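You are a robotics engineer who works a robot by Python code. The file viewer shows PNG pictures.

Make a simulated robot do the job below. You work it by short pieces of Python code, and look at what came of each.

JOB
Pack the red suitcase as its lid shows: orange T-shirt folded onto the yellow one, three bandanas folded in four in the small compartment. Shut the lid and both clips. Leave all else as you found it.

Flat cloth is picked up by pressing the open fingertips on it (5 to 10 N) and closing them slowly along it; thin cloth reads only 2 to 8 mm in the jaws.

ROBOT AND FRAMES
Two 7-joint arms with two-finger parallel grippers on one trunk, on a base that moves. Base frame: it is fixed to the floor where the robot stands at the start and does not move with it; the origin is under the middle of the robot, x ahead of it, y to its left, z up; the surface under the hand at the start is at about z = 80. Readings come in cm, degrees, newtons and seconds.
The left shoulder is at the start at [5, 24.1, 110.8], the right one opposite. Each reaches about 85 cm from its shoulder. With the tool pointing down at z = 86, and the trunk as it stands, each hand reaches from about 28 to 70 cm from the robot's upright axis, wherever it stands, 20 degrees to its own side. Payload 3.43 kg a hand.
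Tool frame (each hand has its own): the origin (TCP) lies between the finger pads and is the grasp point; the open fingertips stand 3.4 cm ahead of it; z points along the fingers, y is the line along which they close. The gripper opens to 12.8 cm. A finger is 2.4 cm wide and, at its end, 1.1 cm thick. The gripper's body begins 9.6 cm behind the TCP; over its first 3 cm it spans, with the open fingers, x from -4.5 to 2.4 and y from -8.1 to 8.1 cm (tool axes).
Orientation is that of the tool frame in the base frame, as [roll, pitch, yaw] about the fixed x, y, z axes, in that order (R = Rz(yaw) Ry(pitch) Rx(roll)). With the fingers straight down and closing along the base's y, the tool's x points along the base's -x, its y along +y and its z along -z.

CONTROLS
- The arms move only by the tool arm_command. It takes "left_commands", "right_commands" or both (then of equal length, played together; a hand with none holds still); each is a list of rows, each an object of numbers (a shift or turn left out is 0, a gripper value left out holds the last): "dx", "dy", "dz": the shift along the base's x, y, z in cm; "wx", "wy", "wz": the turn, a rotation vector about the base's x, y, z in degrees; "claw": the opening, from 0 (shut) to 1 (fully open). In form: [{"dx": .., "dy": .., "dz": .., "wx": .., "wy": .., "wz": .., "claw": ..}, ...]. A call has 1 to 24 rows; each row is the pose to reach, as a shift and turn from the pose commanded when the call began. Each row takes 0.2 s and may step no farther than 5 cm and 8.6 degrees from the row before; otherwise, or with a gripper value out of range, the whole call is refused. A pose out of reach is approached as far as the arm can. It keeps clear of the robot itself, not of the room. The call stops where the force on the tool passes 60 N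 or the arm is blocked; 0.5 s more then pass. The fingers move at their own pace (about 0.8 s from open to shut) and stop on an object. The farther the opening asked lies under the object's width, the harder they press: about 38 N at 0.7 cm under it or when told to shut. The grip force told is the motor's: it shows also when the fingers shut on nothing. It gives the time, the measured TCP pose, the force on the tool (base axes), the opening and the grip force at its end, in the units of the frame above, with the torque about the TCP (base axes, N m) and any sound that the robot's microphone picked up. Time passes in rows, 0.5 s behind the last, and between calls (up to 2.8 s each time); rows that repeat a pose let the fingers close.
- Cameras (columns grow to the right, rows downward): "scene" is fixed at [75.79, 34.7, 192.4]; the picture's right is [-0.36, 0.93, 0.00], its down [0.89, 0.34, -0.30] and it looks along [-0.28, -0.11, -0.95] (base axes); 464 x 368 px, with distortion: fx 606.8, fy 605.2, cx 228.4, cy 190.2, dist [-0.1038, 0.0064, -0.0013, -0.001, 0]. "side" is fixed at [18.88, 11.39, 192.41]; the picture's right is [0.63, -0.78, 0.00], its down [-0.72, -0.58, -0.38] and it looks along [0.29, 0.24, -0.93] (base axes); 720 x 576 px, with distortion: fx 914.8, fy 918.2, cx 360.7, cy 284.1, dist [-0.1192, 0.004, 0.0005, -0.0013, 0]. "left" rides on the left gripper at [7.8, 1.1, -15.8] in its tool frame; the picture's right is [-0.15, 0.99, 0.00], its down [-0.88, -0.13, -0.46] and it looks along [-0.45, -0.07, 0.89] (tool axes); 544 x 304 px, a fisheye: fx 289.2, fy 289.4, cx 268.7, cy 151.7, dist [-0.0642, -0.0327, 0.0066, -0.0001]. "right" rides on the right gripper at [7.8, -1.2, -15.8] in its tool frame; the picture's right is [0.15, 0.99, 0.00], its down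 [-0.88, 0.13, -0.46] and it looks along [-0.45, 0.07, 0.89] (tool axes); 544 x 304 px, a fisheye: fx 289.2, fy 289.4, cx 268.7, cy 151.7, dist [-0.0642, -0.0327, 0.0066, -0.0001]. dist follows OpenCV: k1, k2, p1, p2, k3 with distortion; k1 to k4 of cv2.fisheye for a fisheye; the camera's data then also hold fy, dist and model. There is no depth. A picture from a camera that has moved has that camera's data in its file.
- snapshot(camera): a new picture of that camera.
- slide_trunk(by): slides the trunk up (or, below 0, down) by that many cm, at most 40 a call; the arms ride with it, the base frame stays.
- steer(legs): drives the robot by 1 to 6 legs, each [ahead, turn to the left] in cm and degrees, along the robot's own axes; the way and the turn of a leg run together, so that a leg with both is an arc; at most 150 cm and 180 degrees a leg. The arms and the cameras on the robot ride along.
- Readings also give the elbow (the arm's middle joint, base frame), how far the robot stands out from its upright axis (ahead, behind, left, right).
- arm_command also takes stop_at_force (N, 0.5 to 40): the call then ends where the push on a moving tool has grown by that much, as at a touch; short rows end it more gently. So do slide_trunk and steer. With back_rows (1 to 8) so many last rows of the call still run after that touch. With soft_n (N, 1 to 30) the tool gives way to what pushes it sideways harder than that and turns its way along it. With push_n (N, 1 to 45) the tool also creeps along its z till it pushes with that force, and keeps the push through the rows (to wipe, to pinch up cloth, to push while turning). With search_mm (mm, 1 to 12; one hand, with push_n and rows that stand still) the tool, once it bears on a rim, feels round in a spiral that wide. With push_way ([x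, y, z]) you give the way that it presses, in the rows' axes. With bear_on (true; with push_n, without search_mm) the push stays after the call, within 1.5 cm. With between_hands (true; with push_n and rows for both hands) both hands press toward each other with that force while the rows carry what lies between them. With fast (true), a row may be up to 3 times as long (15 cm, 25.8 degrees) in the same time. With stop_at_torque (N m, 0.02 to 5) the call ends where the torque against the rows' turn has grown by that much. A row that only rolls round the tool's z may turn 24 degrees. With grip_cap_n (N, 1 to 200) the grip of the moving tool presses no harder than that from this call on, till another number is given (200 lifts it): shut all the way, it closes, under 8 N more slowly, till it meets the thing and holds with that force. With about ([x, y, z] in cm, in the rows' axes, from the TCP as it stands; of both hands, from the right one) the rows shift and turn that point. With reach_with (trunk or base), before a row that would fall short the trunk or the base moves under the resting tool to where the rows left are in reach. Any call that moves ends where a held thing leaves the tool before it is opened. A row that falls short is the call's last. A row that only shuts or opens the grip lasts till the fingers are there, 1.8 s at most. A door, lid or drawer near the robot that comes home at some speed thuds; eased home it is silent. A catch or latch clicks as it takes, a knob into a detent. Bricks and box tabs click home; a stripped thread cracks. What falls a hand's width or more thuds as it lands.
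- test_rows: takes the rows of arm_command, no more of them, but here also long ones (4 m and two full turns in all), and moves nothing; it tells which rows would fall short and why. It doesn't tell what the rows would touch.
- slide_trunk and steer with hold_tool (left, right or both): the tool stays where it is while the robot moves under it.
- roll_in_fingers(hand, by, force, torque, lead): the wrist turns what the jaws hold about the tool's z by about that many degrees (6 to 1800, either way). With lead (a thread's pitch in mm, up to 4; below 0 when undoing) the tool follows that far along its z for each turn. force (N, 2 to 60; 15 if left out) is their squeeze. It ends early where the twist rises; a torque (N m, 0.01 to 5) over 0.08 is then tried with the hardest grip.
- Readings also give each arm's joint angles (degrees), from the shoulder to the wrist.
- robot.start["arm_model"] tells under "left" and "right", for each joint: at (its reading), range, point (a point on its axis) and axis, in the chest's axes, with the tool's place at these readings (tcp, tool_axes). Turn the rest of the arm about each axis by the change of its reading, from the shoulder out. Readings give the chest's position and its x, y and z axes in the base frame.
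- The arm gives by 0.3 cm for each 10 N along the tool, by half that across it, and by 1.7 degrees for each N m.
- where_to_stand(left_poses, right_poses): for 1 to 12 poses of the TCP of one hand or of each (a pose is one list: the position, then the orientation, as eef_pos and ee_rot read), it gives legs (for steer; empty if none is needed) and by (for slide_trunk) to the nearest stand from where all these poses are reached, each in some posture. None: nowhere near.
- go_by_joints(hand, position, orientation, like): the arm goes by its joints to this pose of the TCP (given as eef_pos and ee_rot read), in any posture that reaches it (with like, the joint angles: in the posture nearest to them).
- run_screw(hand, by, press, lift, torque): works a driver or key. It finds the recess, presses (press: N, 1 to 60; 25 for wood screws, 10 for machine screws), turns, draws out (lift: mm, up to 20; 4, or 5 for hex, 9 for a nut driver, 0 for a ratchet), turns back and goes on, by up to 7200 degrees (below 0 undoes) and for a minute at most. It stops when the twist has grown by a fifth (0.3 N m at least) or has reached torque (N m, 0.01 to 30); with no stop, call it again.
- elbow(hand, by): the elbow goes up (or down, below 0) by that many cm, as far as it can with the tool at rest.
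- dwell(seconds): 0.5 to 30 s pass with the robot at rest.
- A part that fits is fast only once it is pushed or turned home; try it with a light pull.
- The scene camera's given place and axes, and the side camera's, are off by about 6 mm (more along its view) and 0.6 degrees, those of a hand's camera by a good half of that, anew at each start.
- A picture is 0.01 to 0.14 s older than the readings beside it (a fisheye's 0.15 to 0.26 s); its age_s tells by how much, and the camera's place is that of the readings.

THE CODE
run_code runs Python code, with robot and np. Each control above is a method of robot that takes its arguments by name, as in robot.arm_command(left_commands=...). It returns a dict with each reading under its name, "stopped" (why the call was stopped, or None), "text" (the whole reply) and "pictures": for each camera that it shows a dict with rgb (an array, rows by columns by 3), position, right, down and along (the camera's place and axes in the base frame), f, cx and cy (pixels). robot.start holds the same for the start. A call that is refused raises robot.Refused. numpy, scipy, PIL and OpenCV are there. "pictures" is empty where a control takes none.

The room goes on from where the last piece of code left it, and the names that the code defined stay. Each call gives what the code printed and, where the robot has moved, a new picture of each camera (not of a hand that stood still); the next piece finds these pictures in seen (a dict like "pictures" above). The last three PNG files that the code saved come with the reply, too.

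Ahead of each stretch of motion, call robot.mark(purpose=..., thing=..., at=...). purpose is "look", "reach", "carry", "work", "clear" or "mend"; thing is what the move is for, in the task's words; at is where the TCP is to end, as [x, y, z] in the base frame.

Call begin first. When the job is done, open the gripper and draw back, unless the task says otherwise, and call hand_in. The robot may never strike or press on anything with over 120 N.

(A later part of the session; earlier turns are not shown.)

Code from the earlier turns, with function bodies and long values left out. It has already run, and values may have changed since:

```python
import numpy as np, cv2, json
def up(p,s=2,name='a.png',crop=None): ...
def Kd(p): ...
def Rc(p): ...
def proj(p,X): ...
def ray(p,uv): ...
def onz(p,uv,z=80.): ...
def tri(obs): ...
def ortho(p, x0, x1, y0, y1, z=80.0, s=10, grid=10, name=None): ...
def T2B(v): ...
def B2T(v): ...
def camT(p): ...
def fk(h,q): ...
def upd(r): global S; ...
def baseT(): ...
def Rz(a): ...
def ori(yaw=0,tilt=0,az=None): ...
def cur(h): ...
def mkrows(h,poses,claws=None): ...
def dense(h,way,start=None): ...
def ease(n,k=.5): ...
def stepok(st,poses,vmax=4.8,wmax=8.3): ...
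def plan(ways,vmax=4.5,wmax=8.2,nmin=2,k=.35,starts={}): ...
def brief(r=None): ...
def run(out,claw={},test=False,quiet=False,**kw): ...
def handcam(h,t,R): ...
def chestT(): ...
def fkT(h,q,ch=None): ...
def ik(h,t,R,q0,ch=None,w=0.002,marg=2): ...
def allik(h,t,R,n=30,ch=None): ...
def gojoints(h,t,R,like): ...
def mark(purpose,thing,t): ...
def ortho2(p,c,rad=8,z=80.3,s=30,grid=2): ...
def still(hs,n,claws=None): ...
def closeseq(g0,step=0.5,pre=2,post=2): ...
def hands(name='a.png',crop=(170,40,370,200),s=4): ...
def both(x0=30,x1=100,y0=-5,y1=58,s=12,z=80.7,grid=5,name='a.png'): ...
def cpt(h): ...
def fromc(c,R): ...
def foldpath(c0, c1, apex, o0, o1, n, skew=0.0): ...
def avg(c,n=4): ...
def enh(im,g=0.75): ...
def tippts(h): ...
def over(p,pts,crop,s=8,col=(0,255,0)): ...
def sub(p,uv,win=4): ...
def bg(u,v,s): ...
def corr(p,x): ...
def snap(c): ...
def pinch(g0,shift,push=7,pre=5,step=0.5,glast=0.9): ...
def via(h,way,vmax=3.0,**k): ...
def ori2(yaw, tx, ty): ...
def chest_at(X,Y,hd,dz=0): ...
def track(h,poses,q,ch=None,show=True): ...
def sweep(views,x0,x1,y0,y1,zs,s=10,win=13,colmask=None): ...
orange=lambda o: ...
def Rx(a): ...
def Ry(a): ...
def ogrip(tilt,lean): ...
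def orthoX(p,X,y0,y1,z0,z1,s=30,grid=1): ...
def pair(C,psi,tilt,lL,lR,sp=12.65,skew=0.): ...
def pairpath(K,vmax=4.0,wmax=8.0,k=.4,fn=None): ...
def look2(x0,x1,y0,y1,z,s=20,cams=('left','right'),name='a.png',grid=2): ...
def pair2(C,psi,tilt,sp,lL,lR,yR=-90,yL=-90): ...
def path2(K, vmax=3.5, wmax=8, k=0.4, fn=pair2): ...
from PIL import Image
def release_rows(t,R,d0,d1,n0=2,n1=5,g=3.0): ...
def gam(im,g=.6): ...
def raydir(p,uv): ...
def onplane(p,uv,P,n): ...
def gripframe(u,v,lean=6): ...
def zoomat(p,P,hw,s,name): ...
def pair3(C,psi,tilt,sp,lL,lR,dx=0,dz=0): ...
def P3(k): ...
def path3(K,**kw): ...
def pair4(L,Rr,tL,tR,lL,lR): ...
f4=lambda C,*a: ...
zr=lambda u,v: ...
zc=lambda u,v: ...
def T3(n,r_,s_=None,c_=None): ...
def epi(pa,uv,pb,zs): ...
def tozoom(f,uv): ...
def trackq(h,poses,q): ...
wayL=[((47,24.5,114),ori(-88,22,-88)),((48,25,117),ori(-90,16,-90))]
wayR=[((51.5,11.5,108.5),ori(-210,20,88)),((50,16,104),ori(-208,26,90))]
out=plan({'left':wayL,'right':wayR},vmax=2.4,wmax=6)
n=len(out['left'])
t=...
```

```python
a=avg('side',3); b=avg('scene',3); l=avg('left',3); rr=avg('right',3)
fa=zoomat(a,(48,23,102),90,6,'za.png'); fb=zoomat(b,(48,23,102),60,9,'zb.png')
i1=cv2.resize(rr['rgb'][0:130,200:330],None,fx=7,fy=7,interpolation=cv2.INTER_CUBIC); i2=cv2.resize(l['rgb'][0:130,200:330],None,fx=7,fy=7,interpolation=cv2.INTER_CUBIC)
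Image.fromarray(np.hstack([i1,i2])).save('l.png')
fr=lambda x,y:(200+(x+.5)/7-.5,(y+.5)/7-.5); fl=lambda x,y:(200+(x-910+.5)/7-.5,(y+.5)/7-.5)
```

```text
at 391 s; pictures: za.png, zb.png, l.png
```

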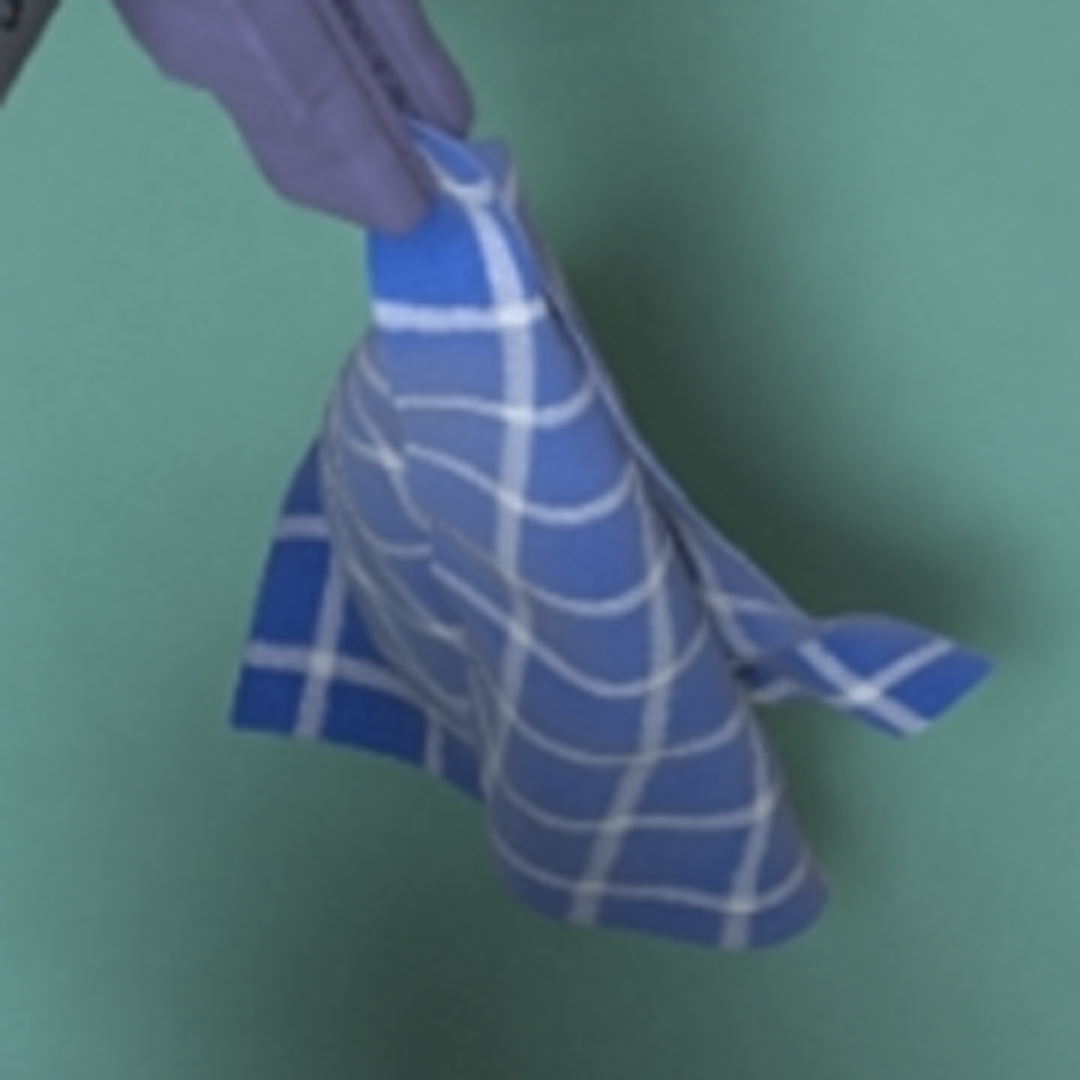

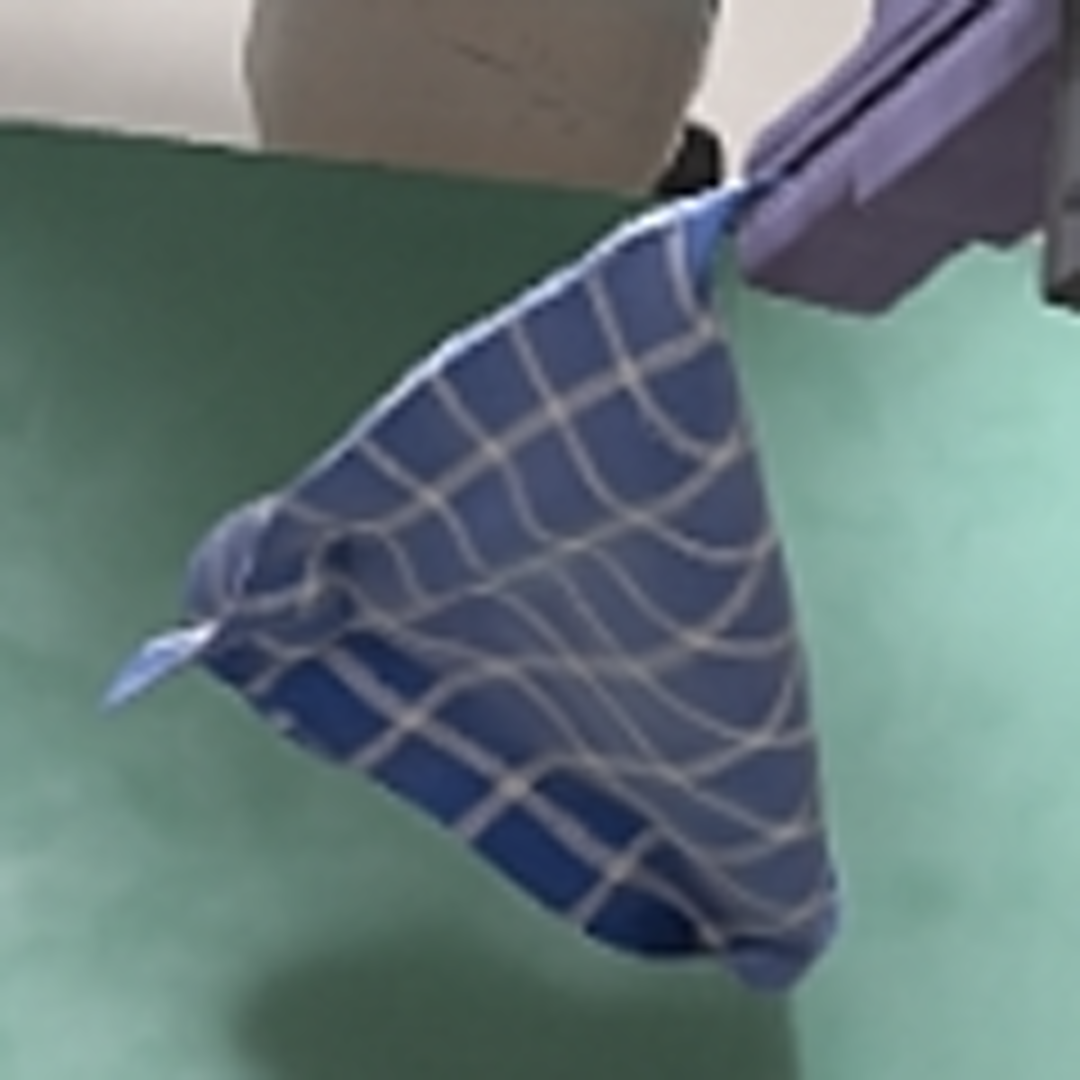

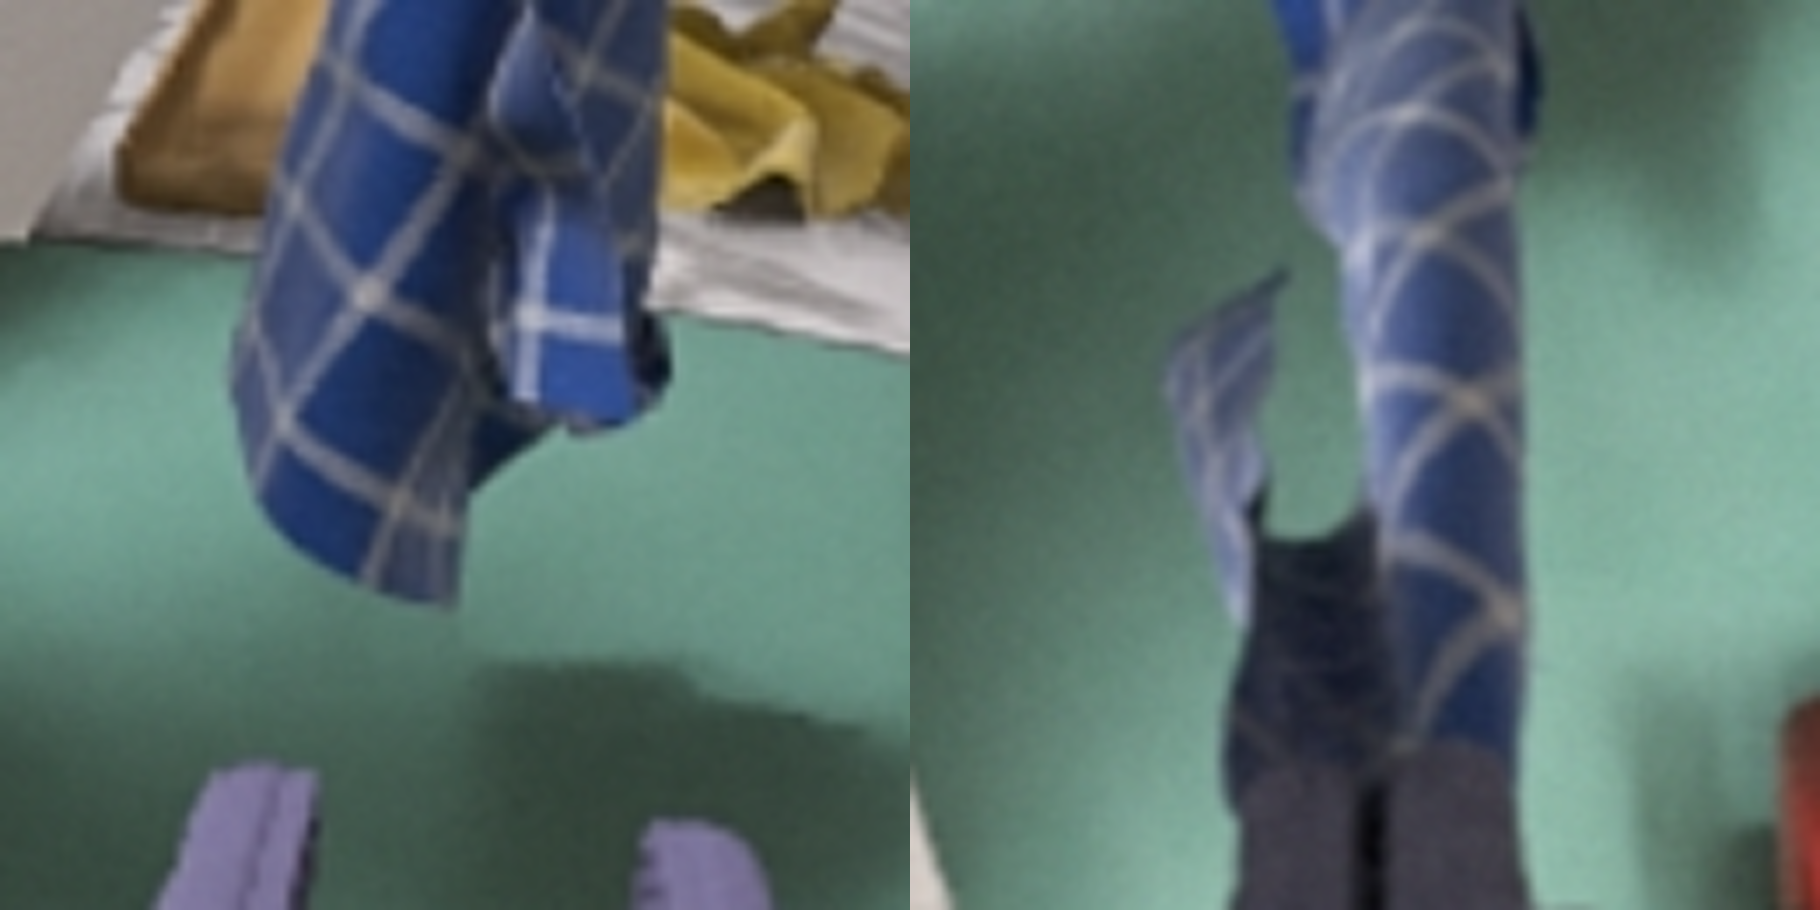

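```python
H,e=tri([(a,fa(995,662)),(b,fb(102,712)),(rr,fr(635,415))]); print('H',H.round(2),e)
for nm,ua,ur in [('cross',(862,692),(533,322)),('E1 line1',(950,645),(622,330)),('E2 line1',(920,728),(525,402)),('line top',(805,645),(545,203)),('E2 bend',(900,737),(510,400))]:
    P,e=tri([(a,fa(*ua)),(rr,fr(*ur))]); print(nm,P.round(2),e,np.linalg.norm(P-H).round(2),tozoom(fb,proj(b,P[None])[0]).round())
fa=zoomat(a,H+[-1,2,1],35,14,'za.png'); fb=zoomat(b,H+[-1,2,1],25,20,'zb.png')
Image.fromarray(gam(cv2.resize(rr['rgb'][0:70,255:305],None,fx=14,fy=14,interpolation=cv2.INTER_CUBIC),.7)).save('l.png'); fr=lambda x,y:(255+(x+.5)/14-.5,(y+.5)/14-.5)
```

```text
H [50.78 15.46 97.86] [0.07, 0.06, 0.04]
cross [49.13 17.3  98.15] [0.03, 0.03] 2.48 [210. 634.]
E1 line1 [50.39 16.16 98.9 ] [0.04, 0.04] 1.32 [142. 679.]
E2 line1 [49.2  16.15 97.36] [0.02, 0.02] 1.8 [145. 644.]
line top [49.02 18.4  99.75] [0.04, 0.04] 3.92 [276. 607.]
E2 bend [48.96 16.42 97.17] [0.03, 0.03] 2.17 [161. 637.]
at 391 s; pictures: za.png, zb.png, l.png
```

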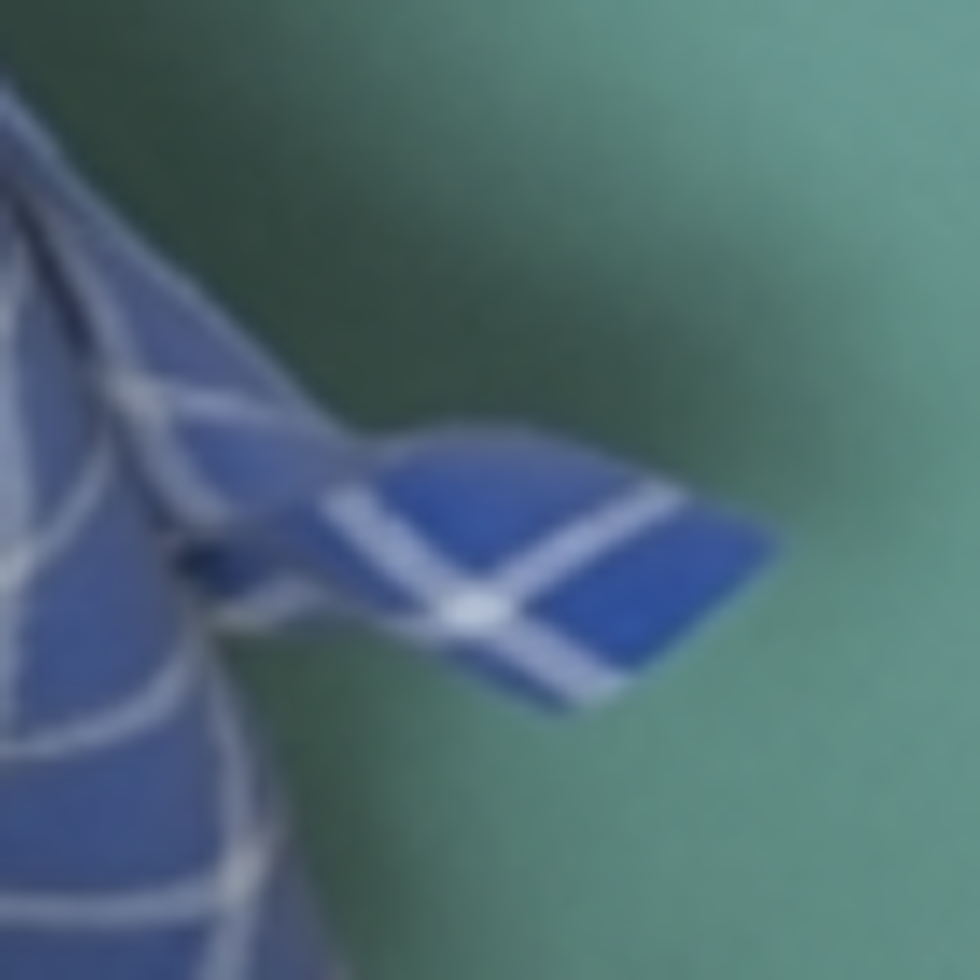

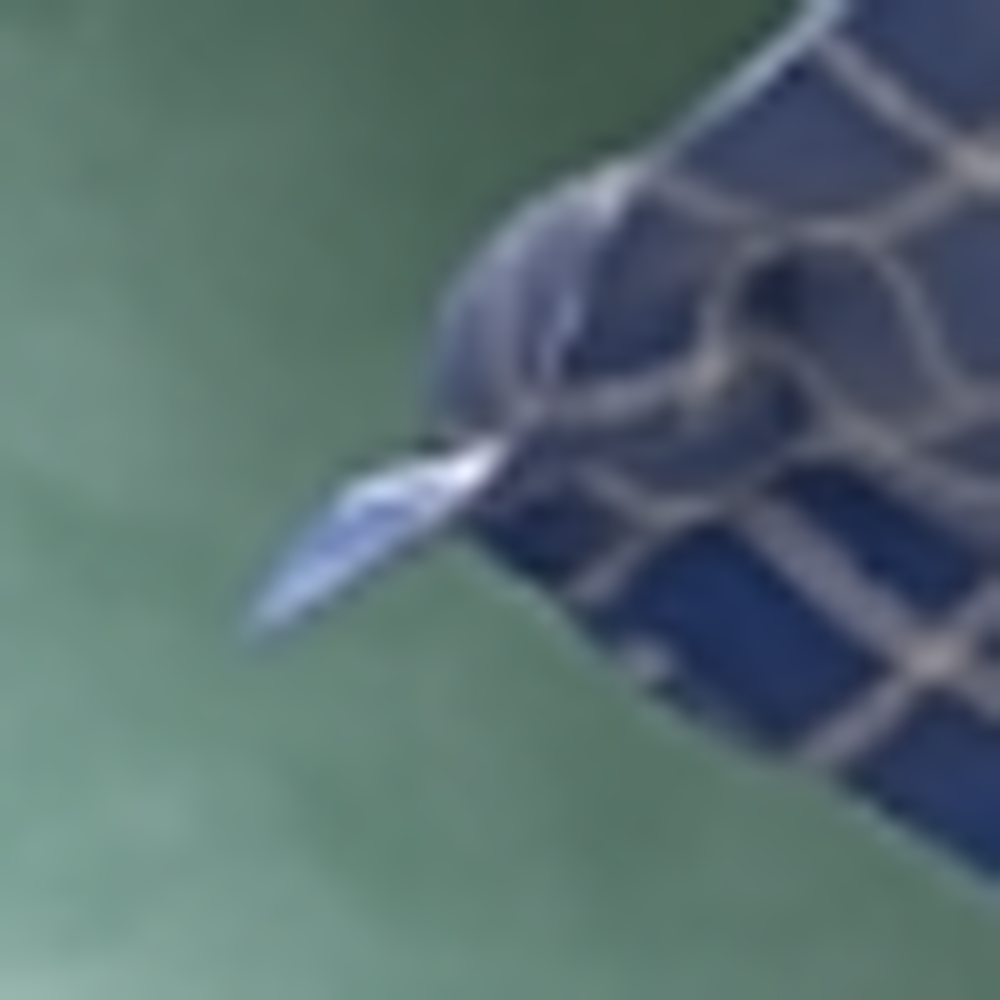

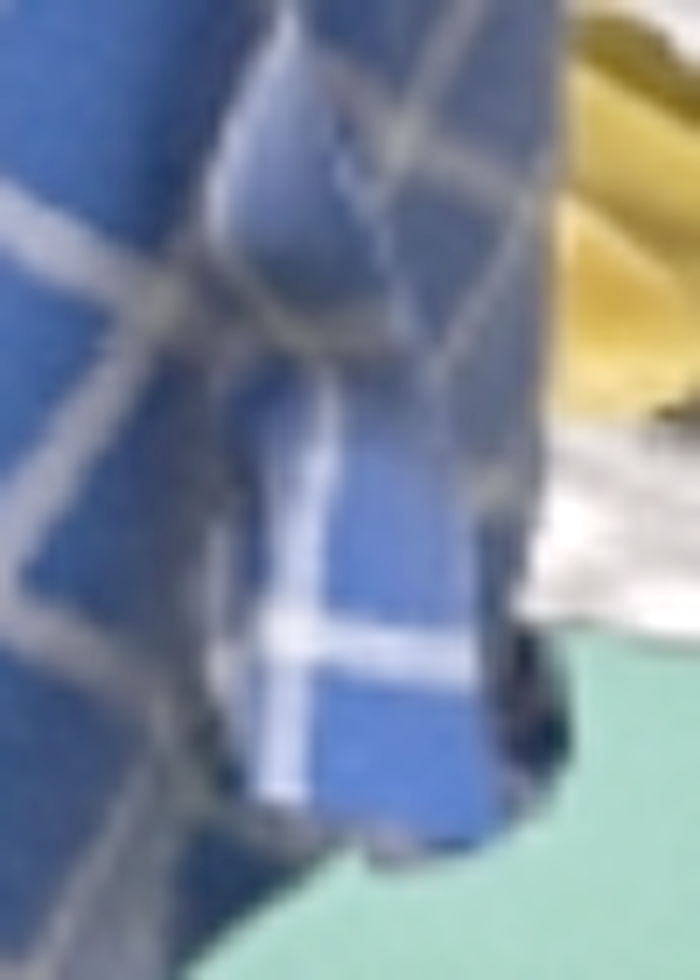

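```python
u=np.array([-.17,.58,.79]); u/=np.linalg.norm(u)
az=np.radians(127); hh=np.array([np.cos(az),np.sin(az),0]); v=hh-np.array([0,0,(hh@u)/u[2]]); v/=np.linalg.norm(v)
ln=np.radians(5); z=v*np.cos(ln)+u*np.sin(ln); x=u-z*(u@z); x/=np.linalg.norm(x); RG=np.c_[x,np.cross(z,x),z]; print(RG.round(2))
G=H+1.25*u+1.8*v-0.25*RG[:,1]; print(G.round(2))
for nm,P in dict(H=H,cross=[49.13,17.3,98.15],E1=[50.39,16.16,98.9],E2=[49.2,16.15,97.36],top=[49.02,18.4,99.75]).items(): print(nm,(RG.T@(np.array(P)-G)).round(2))
out=plan({'right':[(G-8.5*z,RG),(G-4*z,RG)]},vmax=2.6,wmax=6.5)
t=run(plan({'right':[(G-8.5*z,RG),(G,RG)]},vmax=2.6,wmax=6.5),test=True)
if 'every row' in t['text']:
    mark('reach','free corner of the blue bandana',G); r=run(out,claw={'right':2.8/12.8})
    a=snap('side'); rr=snap('right'); b=snap('scene')
    fa=zoomat(a,H,45,10,'za.png'); fr=zoomat(rr,H,50,9,'l.png'); fb=zoomat(b,H,30,15,'zb.png')
```

```text
[[-0.13  0.86 -0.5 ]
 [ 0.52  0.49  0.7 ]
 [ 0.84 -0.17 -0.51]]
[49.47 17.23 97.85]
H [-1.09  0.25 -1.9 ]
cross [ 0.33 -0.31  0.07]
E1 [ 0.2   0.08 -1.75]
E2 [-0.95 -0.67 -0.37]
top [ 2.27 -0.15  0.07]
12 rows: every row is in reach
stopped: None | t 393.4
left tip [ 47.99  25.25 116.99] tilt 16 az -90 y [ 1. -0. -0.] F [-0.2 -1.1  0.3] gap 0.16 grip 38.0 q [139.8, 49.2, -94.3, 95.7, 136.3, -104.5, -25.6]
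right tip [51.46 14.46 99.89] tilt 59 az 126 y [ 0.86  0.48 -0.18] F [ 0.4 -2.9  0.8] gap 2.81 grip 0.0 q [90.7, 15.6, -86.0, 65.8, -32.4, 85.2, -70.3]
right joints allow a turn about the tool's z of: [270.0, -110.0]
at 393 s; pictures: scene, right, side, za.png, l.png, zb.png
```

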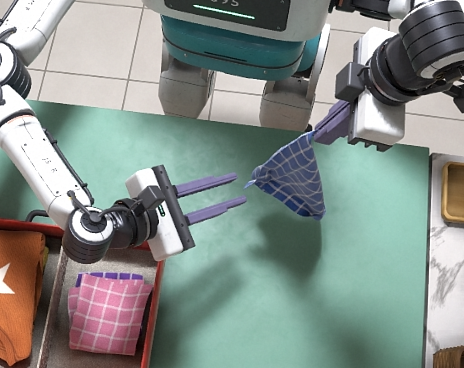

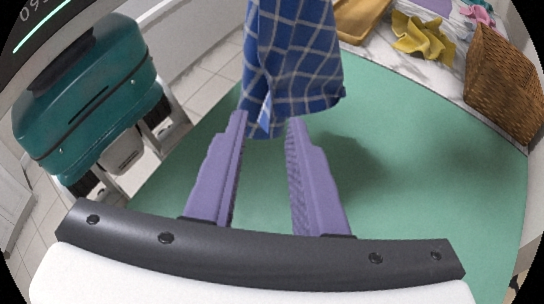

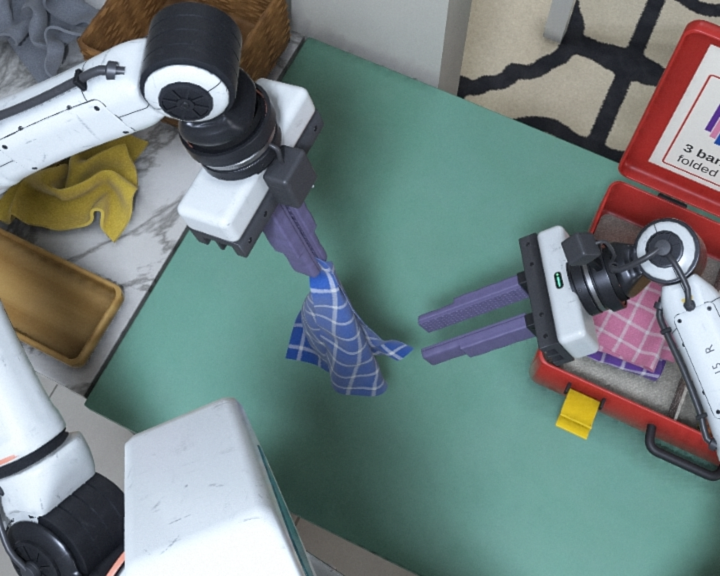

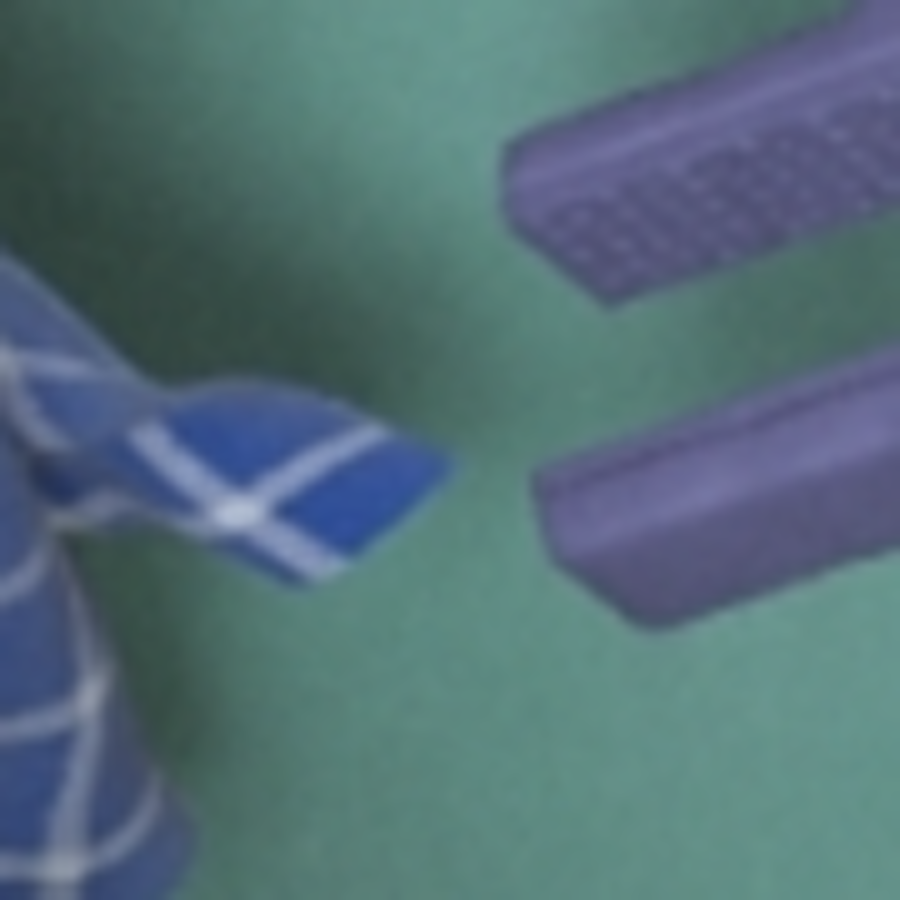

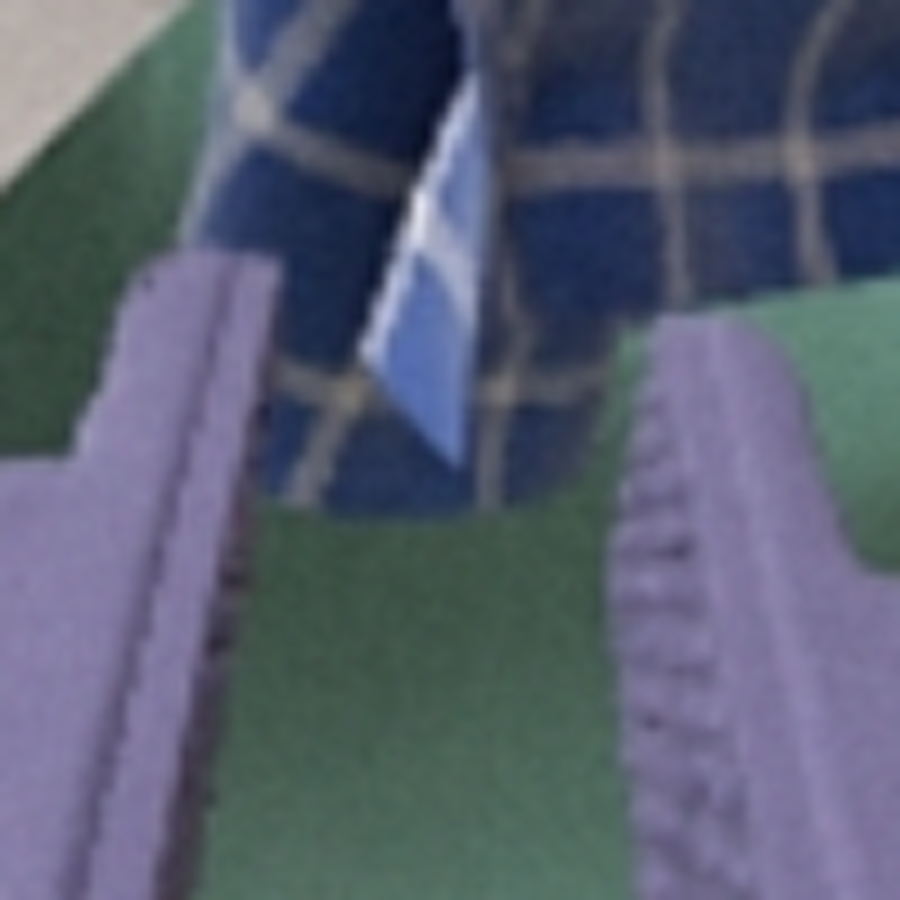

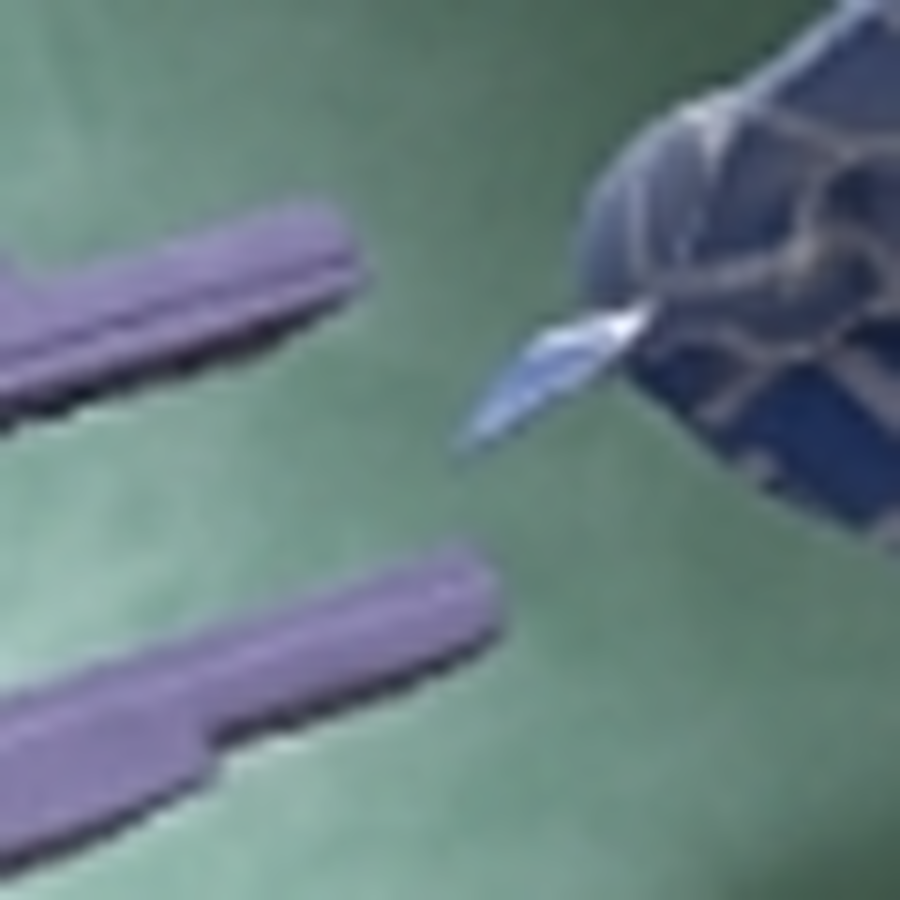

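```python
H2,e=tri([(a,fa(455,462)),(b,fb(455,455)),(rr,fr(455,468))]); print(H2.round(2),e)
G2=G+np.clip(H2-H,-.4,.4)*.7
out=plan({'right':[(G2,RG)]},vmax=1.7,wmax=6,nmin=3)
n=len(out['right']); out['right']+=[out['right'][-1]]*2
r=run(out,claw={'right':[2.4/12.8]*(n-1)+[2.0/12.8,0,0]})
a=snap('side'); rr=snap('right'); b=snap('scene')
fa=zoomat(a,H,45,10,'za.png'); fr=zoomat(rr,H,50,9,'l.png'); fb=zoomat(b,H,30,15,'zb.png')
```

```text
[50.77 15.47 97.7 ] [0.03, 0.04, 0.03]
stopped: None | t 395.3
left tip [ 48.    25.26 116.98] tilt 16 az -90 y [ 1. -0. -0.] F [-0.9 -0.7  0.1] gap 0.16 grip 37.8 q [140.3, 49.1, -94.8, 95.5, 136.5, -104.5, -25.8]
right tip [49.46 17.28 97.74] tilt 60 az 126 y [ 0.85  0.49 -0.17] F [ 0.7 -2.  -1.4] gap 0.16 grip 37.5 q [89.4, 14.7, -88.2, 70.8, -32.6, 78.8, -70.0]
right joints allow a turn about the tool's z of: [280.0, -110.0]
at 395 s; pictures: scene, right, side, za.png, l.png, zb.png
```

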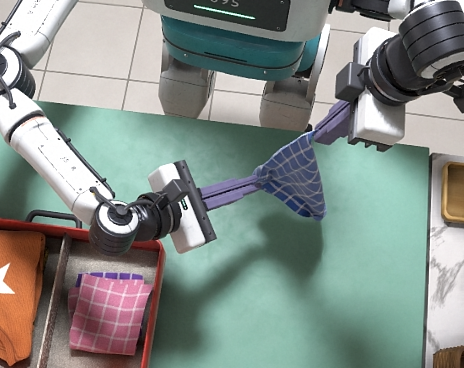

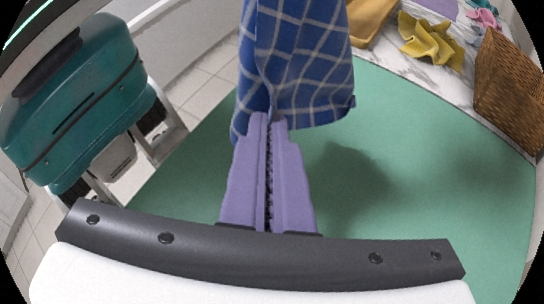

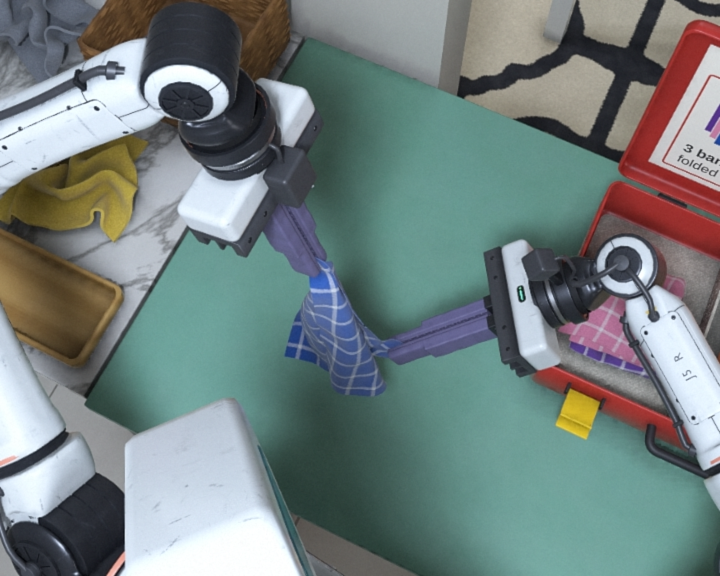

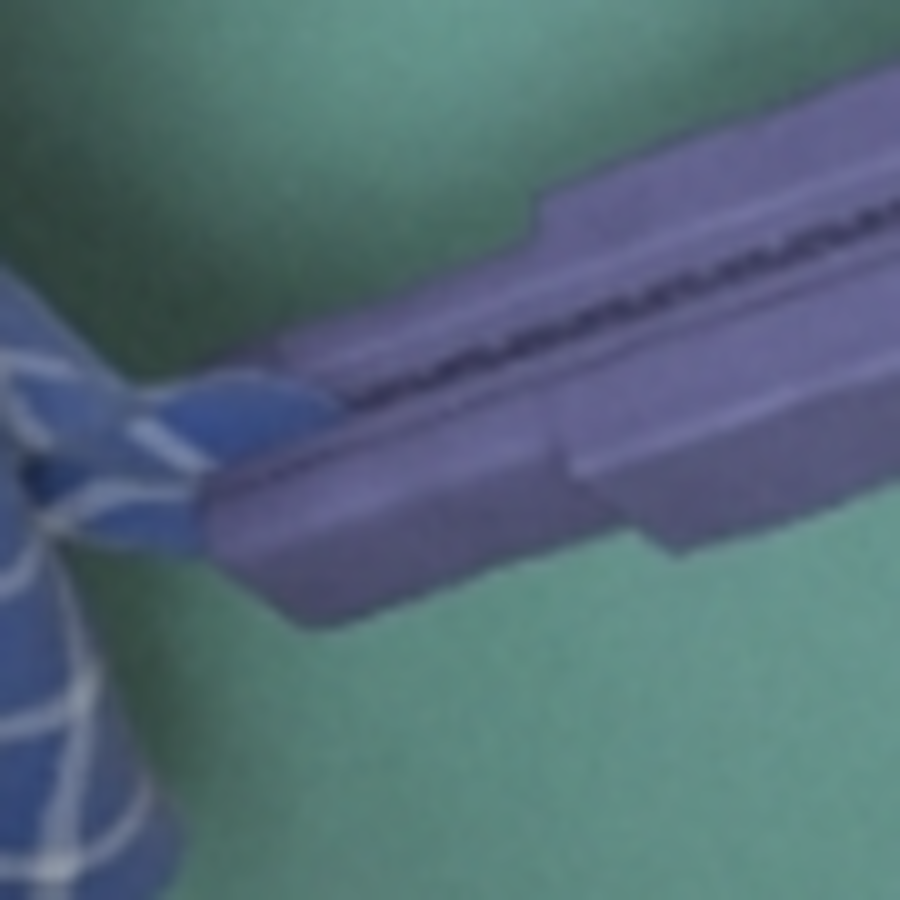

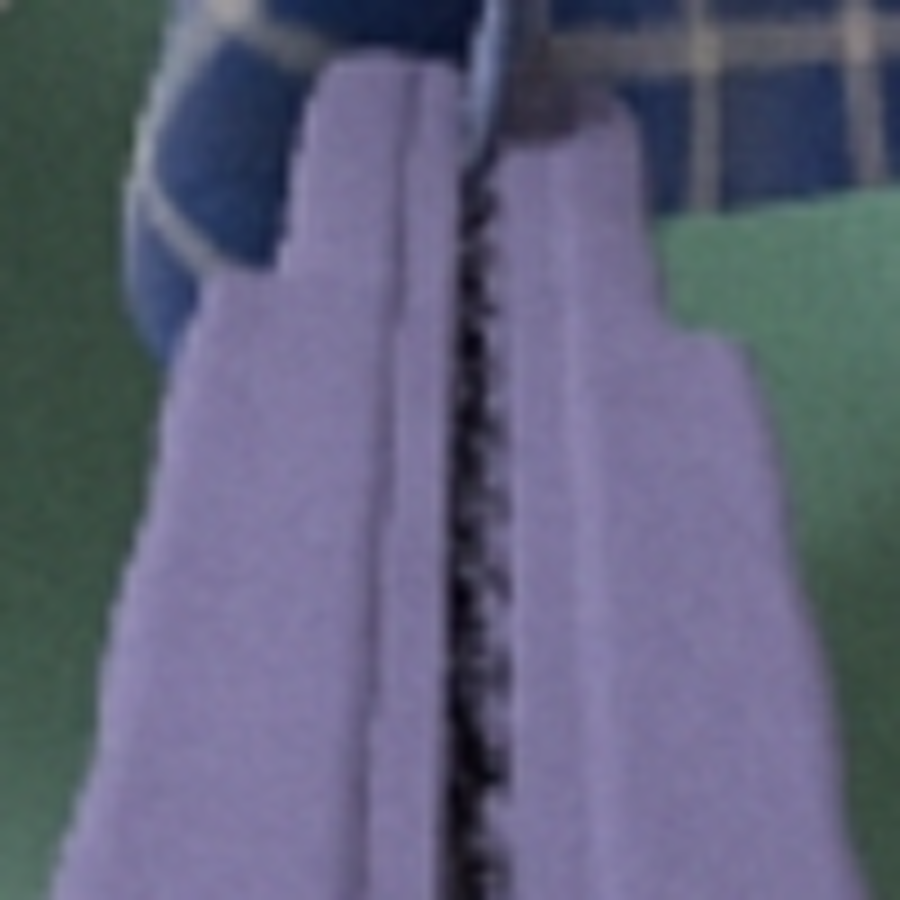

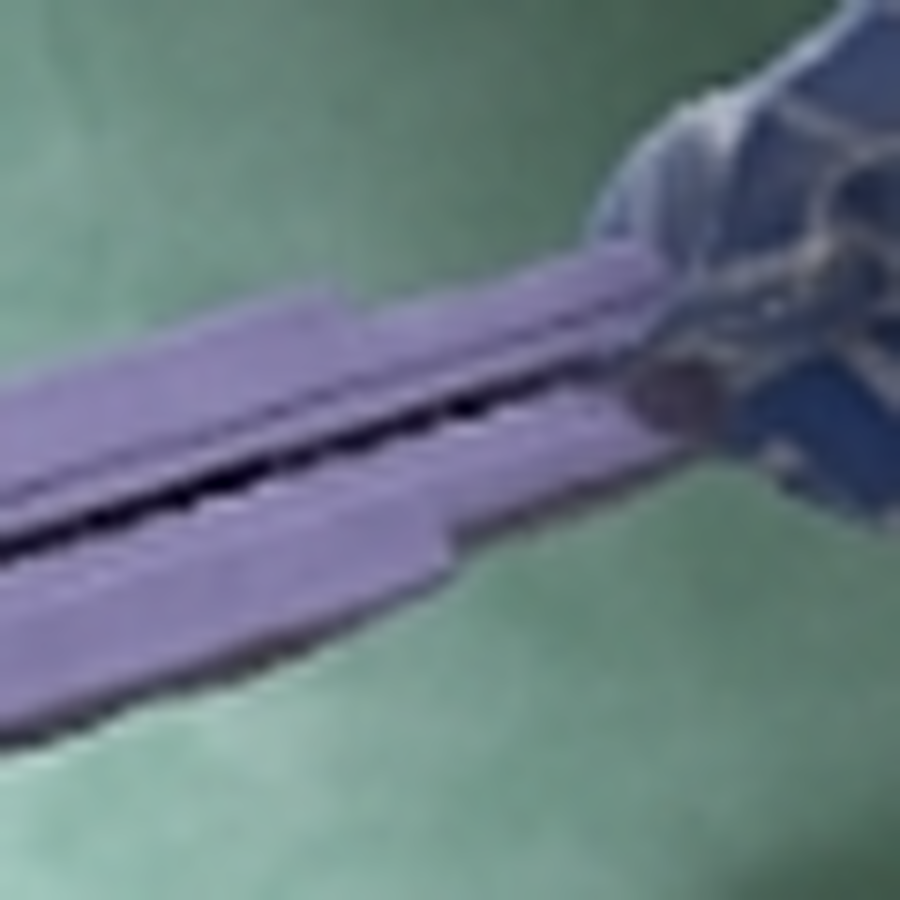

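```python
q=P3([58.5,17.4,105.6,0,5,22.2,2,5,0,0])
wayL=[((52.5,27.3,112.5),ori(-90,10,-85)),q['left']]
wayR=[((53.5,10.5,100.5),ori(-74,32,104)),q['right']]
out=plan({'left':wayL,'right':wayR},vmax=2.6,wmax=6)
print([round(float(np.linalg.norm(p[0]-q_[0])),1) for p,q_ in zip(out['left'],out['right'])])
t=run(out,test=True)
if 'every row' in t['text']:
    mark('work','spread the blue bandana',q['left'][0]); r=run(out)
```

```text
[20.7, 20.5, 20.4, 20.3, 20.3, 20.3, 20.4, 20.6, 20.8, 21.2, 21.5, 21.9, 22.2]
13 rows: every row is in reach
stopped: None | t 398.5
left tip [ 58.53  28.52 105.57] tilt 5 az -22 y [ 1.   -0.    0.09] F [-1.3 -0.3  0.5] gap 0.16 grip 38.0 q [128.8, 45.3, -103.2, 94.8, 115.2, -98.2, -35.0]
right tip [ 58.53   6.21 105.63] tilt 7 az 44 y [1.   0.   0.09] F [-0.6 -1.2 -1.9] gap 0.16 grip 38.4 q [126.2, 8.4, -103.6, 71.8, -55.1, 87.8, -36.2]
left joints allow a turn about the tool's z of: [140.0, -220.0] | right joints allow a turn about the tool's z of: [230.0, -140.0]
at 399 s; pictures: scene, right, left, side
```

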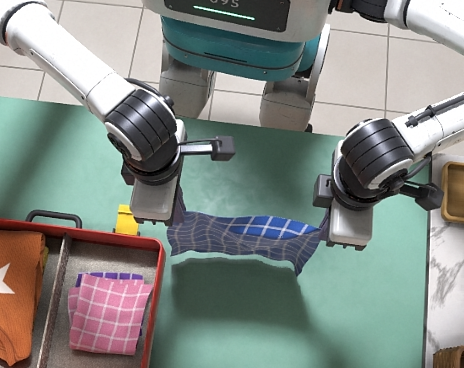

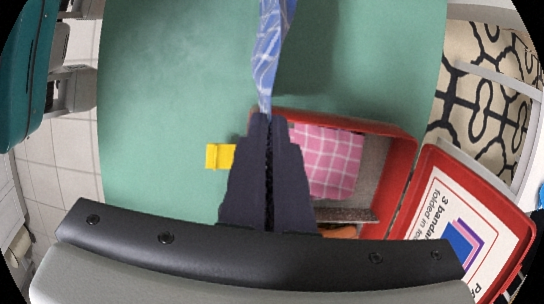

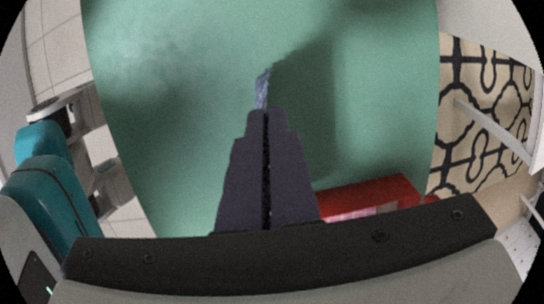

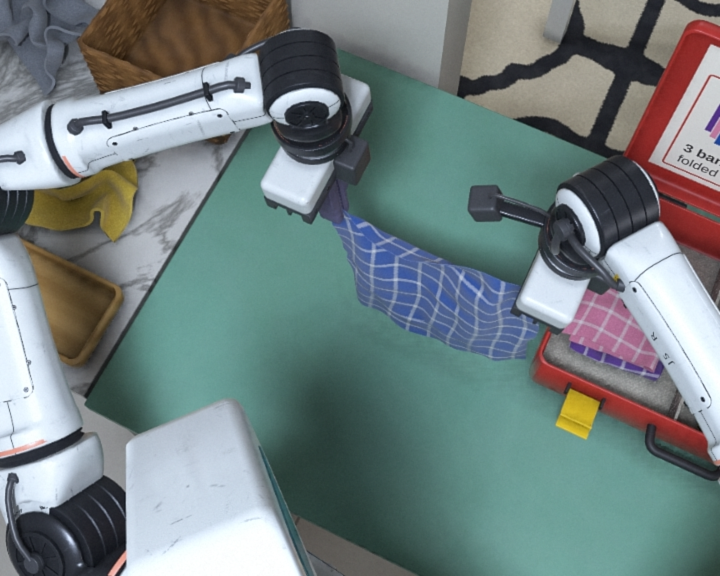

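```python
a=avg('side',2); b=avg('scene',2)
fa=zoomat(a,(58.5,17,95),130,4,'za.png'); fb=zoomat(b,(58.5,17,95),90,6,'zb.png'); hands('l.png',crop=(170,0,370,160))
```

```text
at 399 s; pictures: za.png, zb.png, l.png
```

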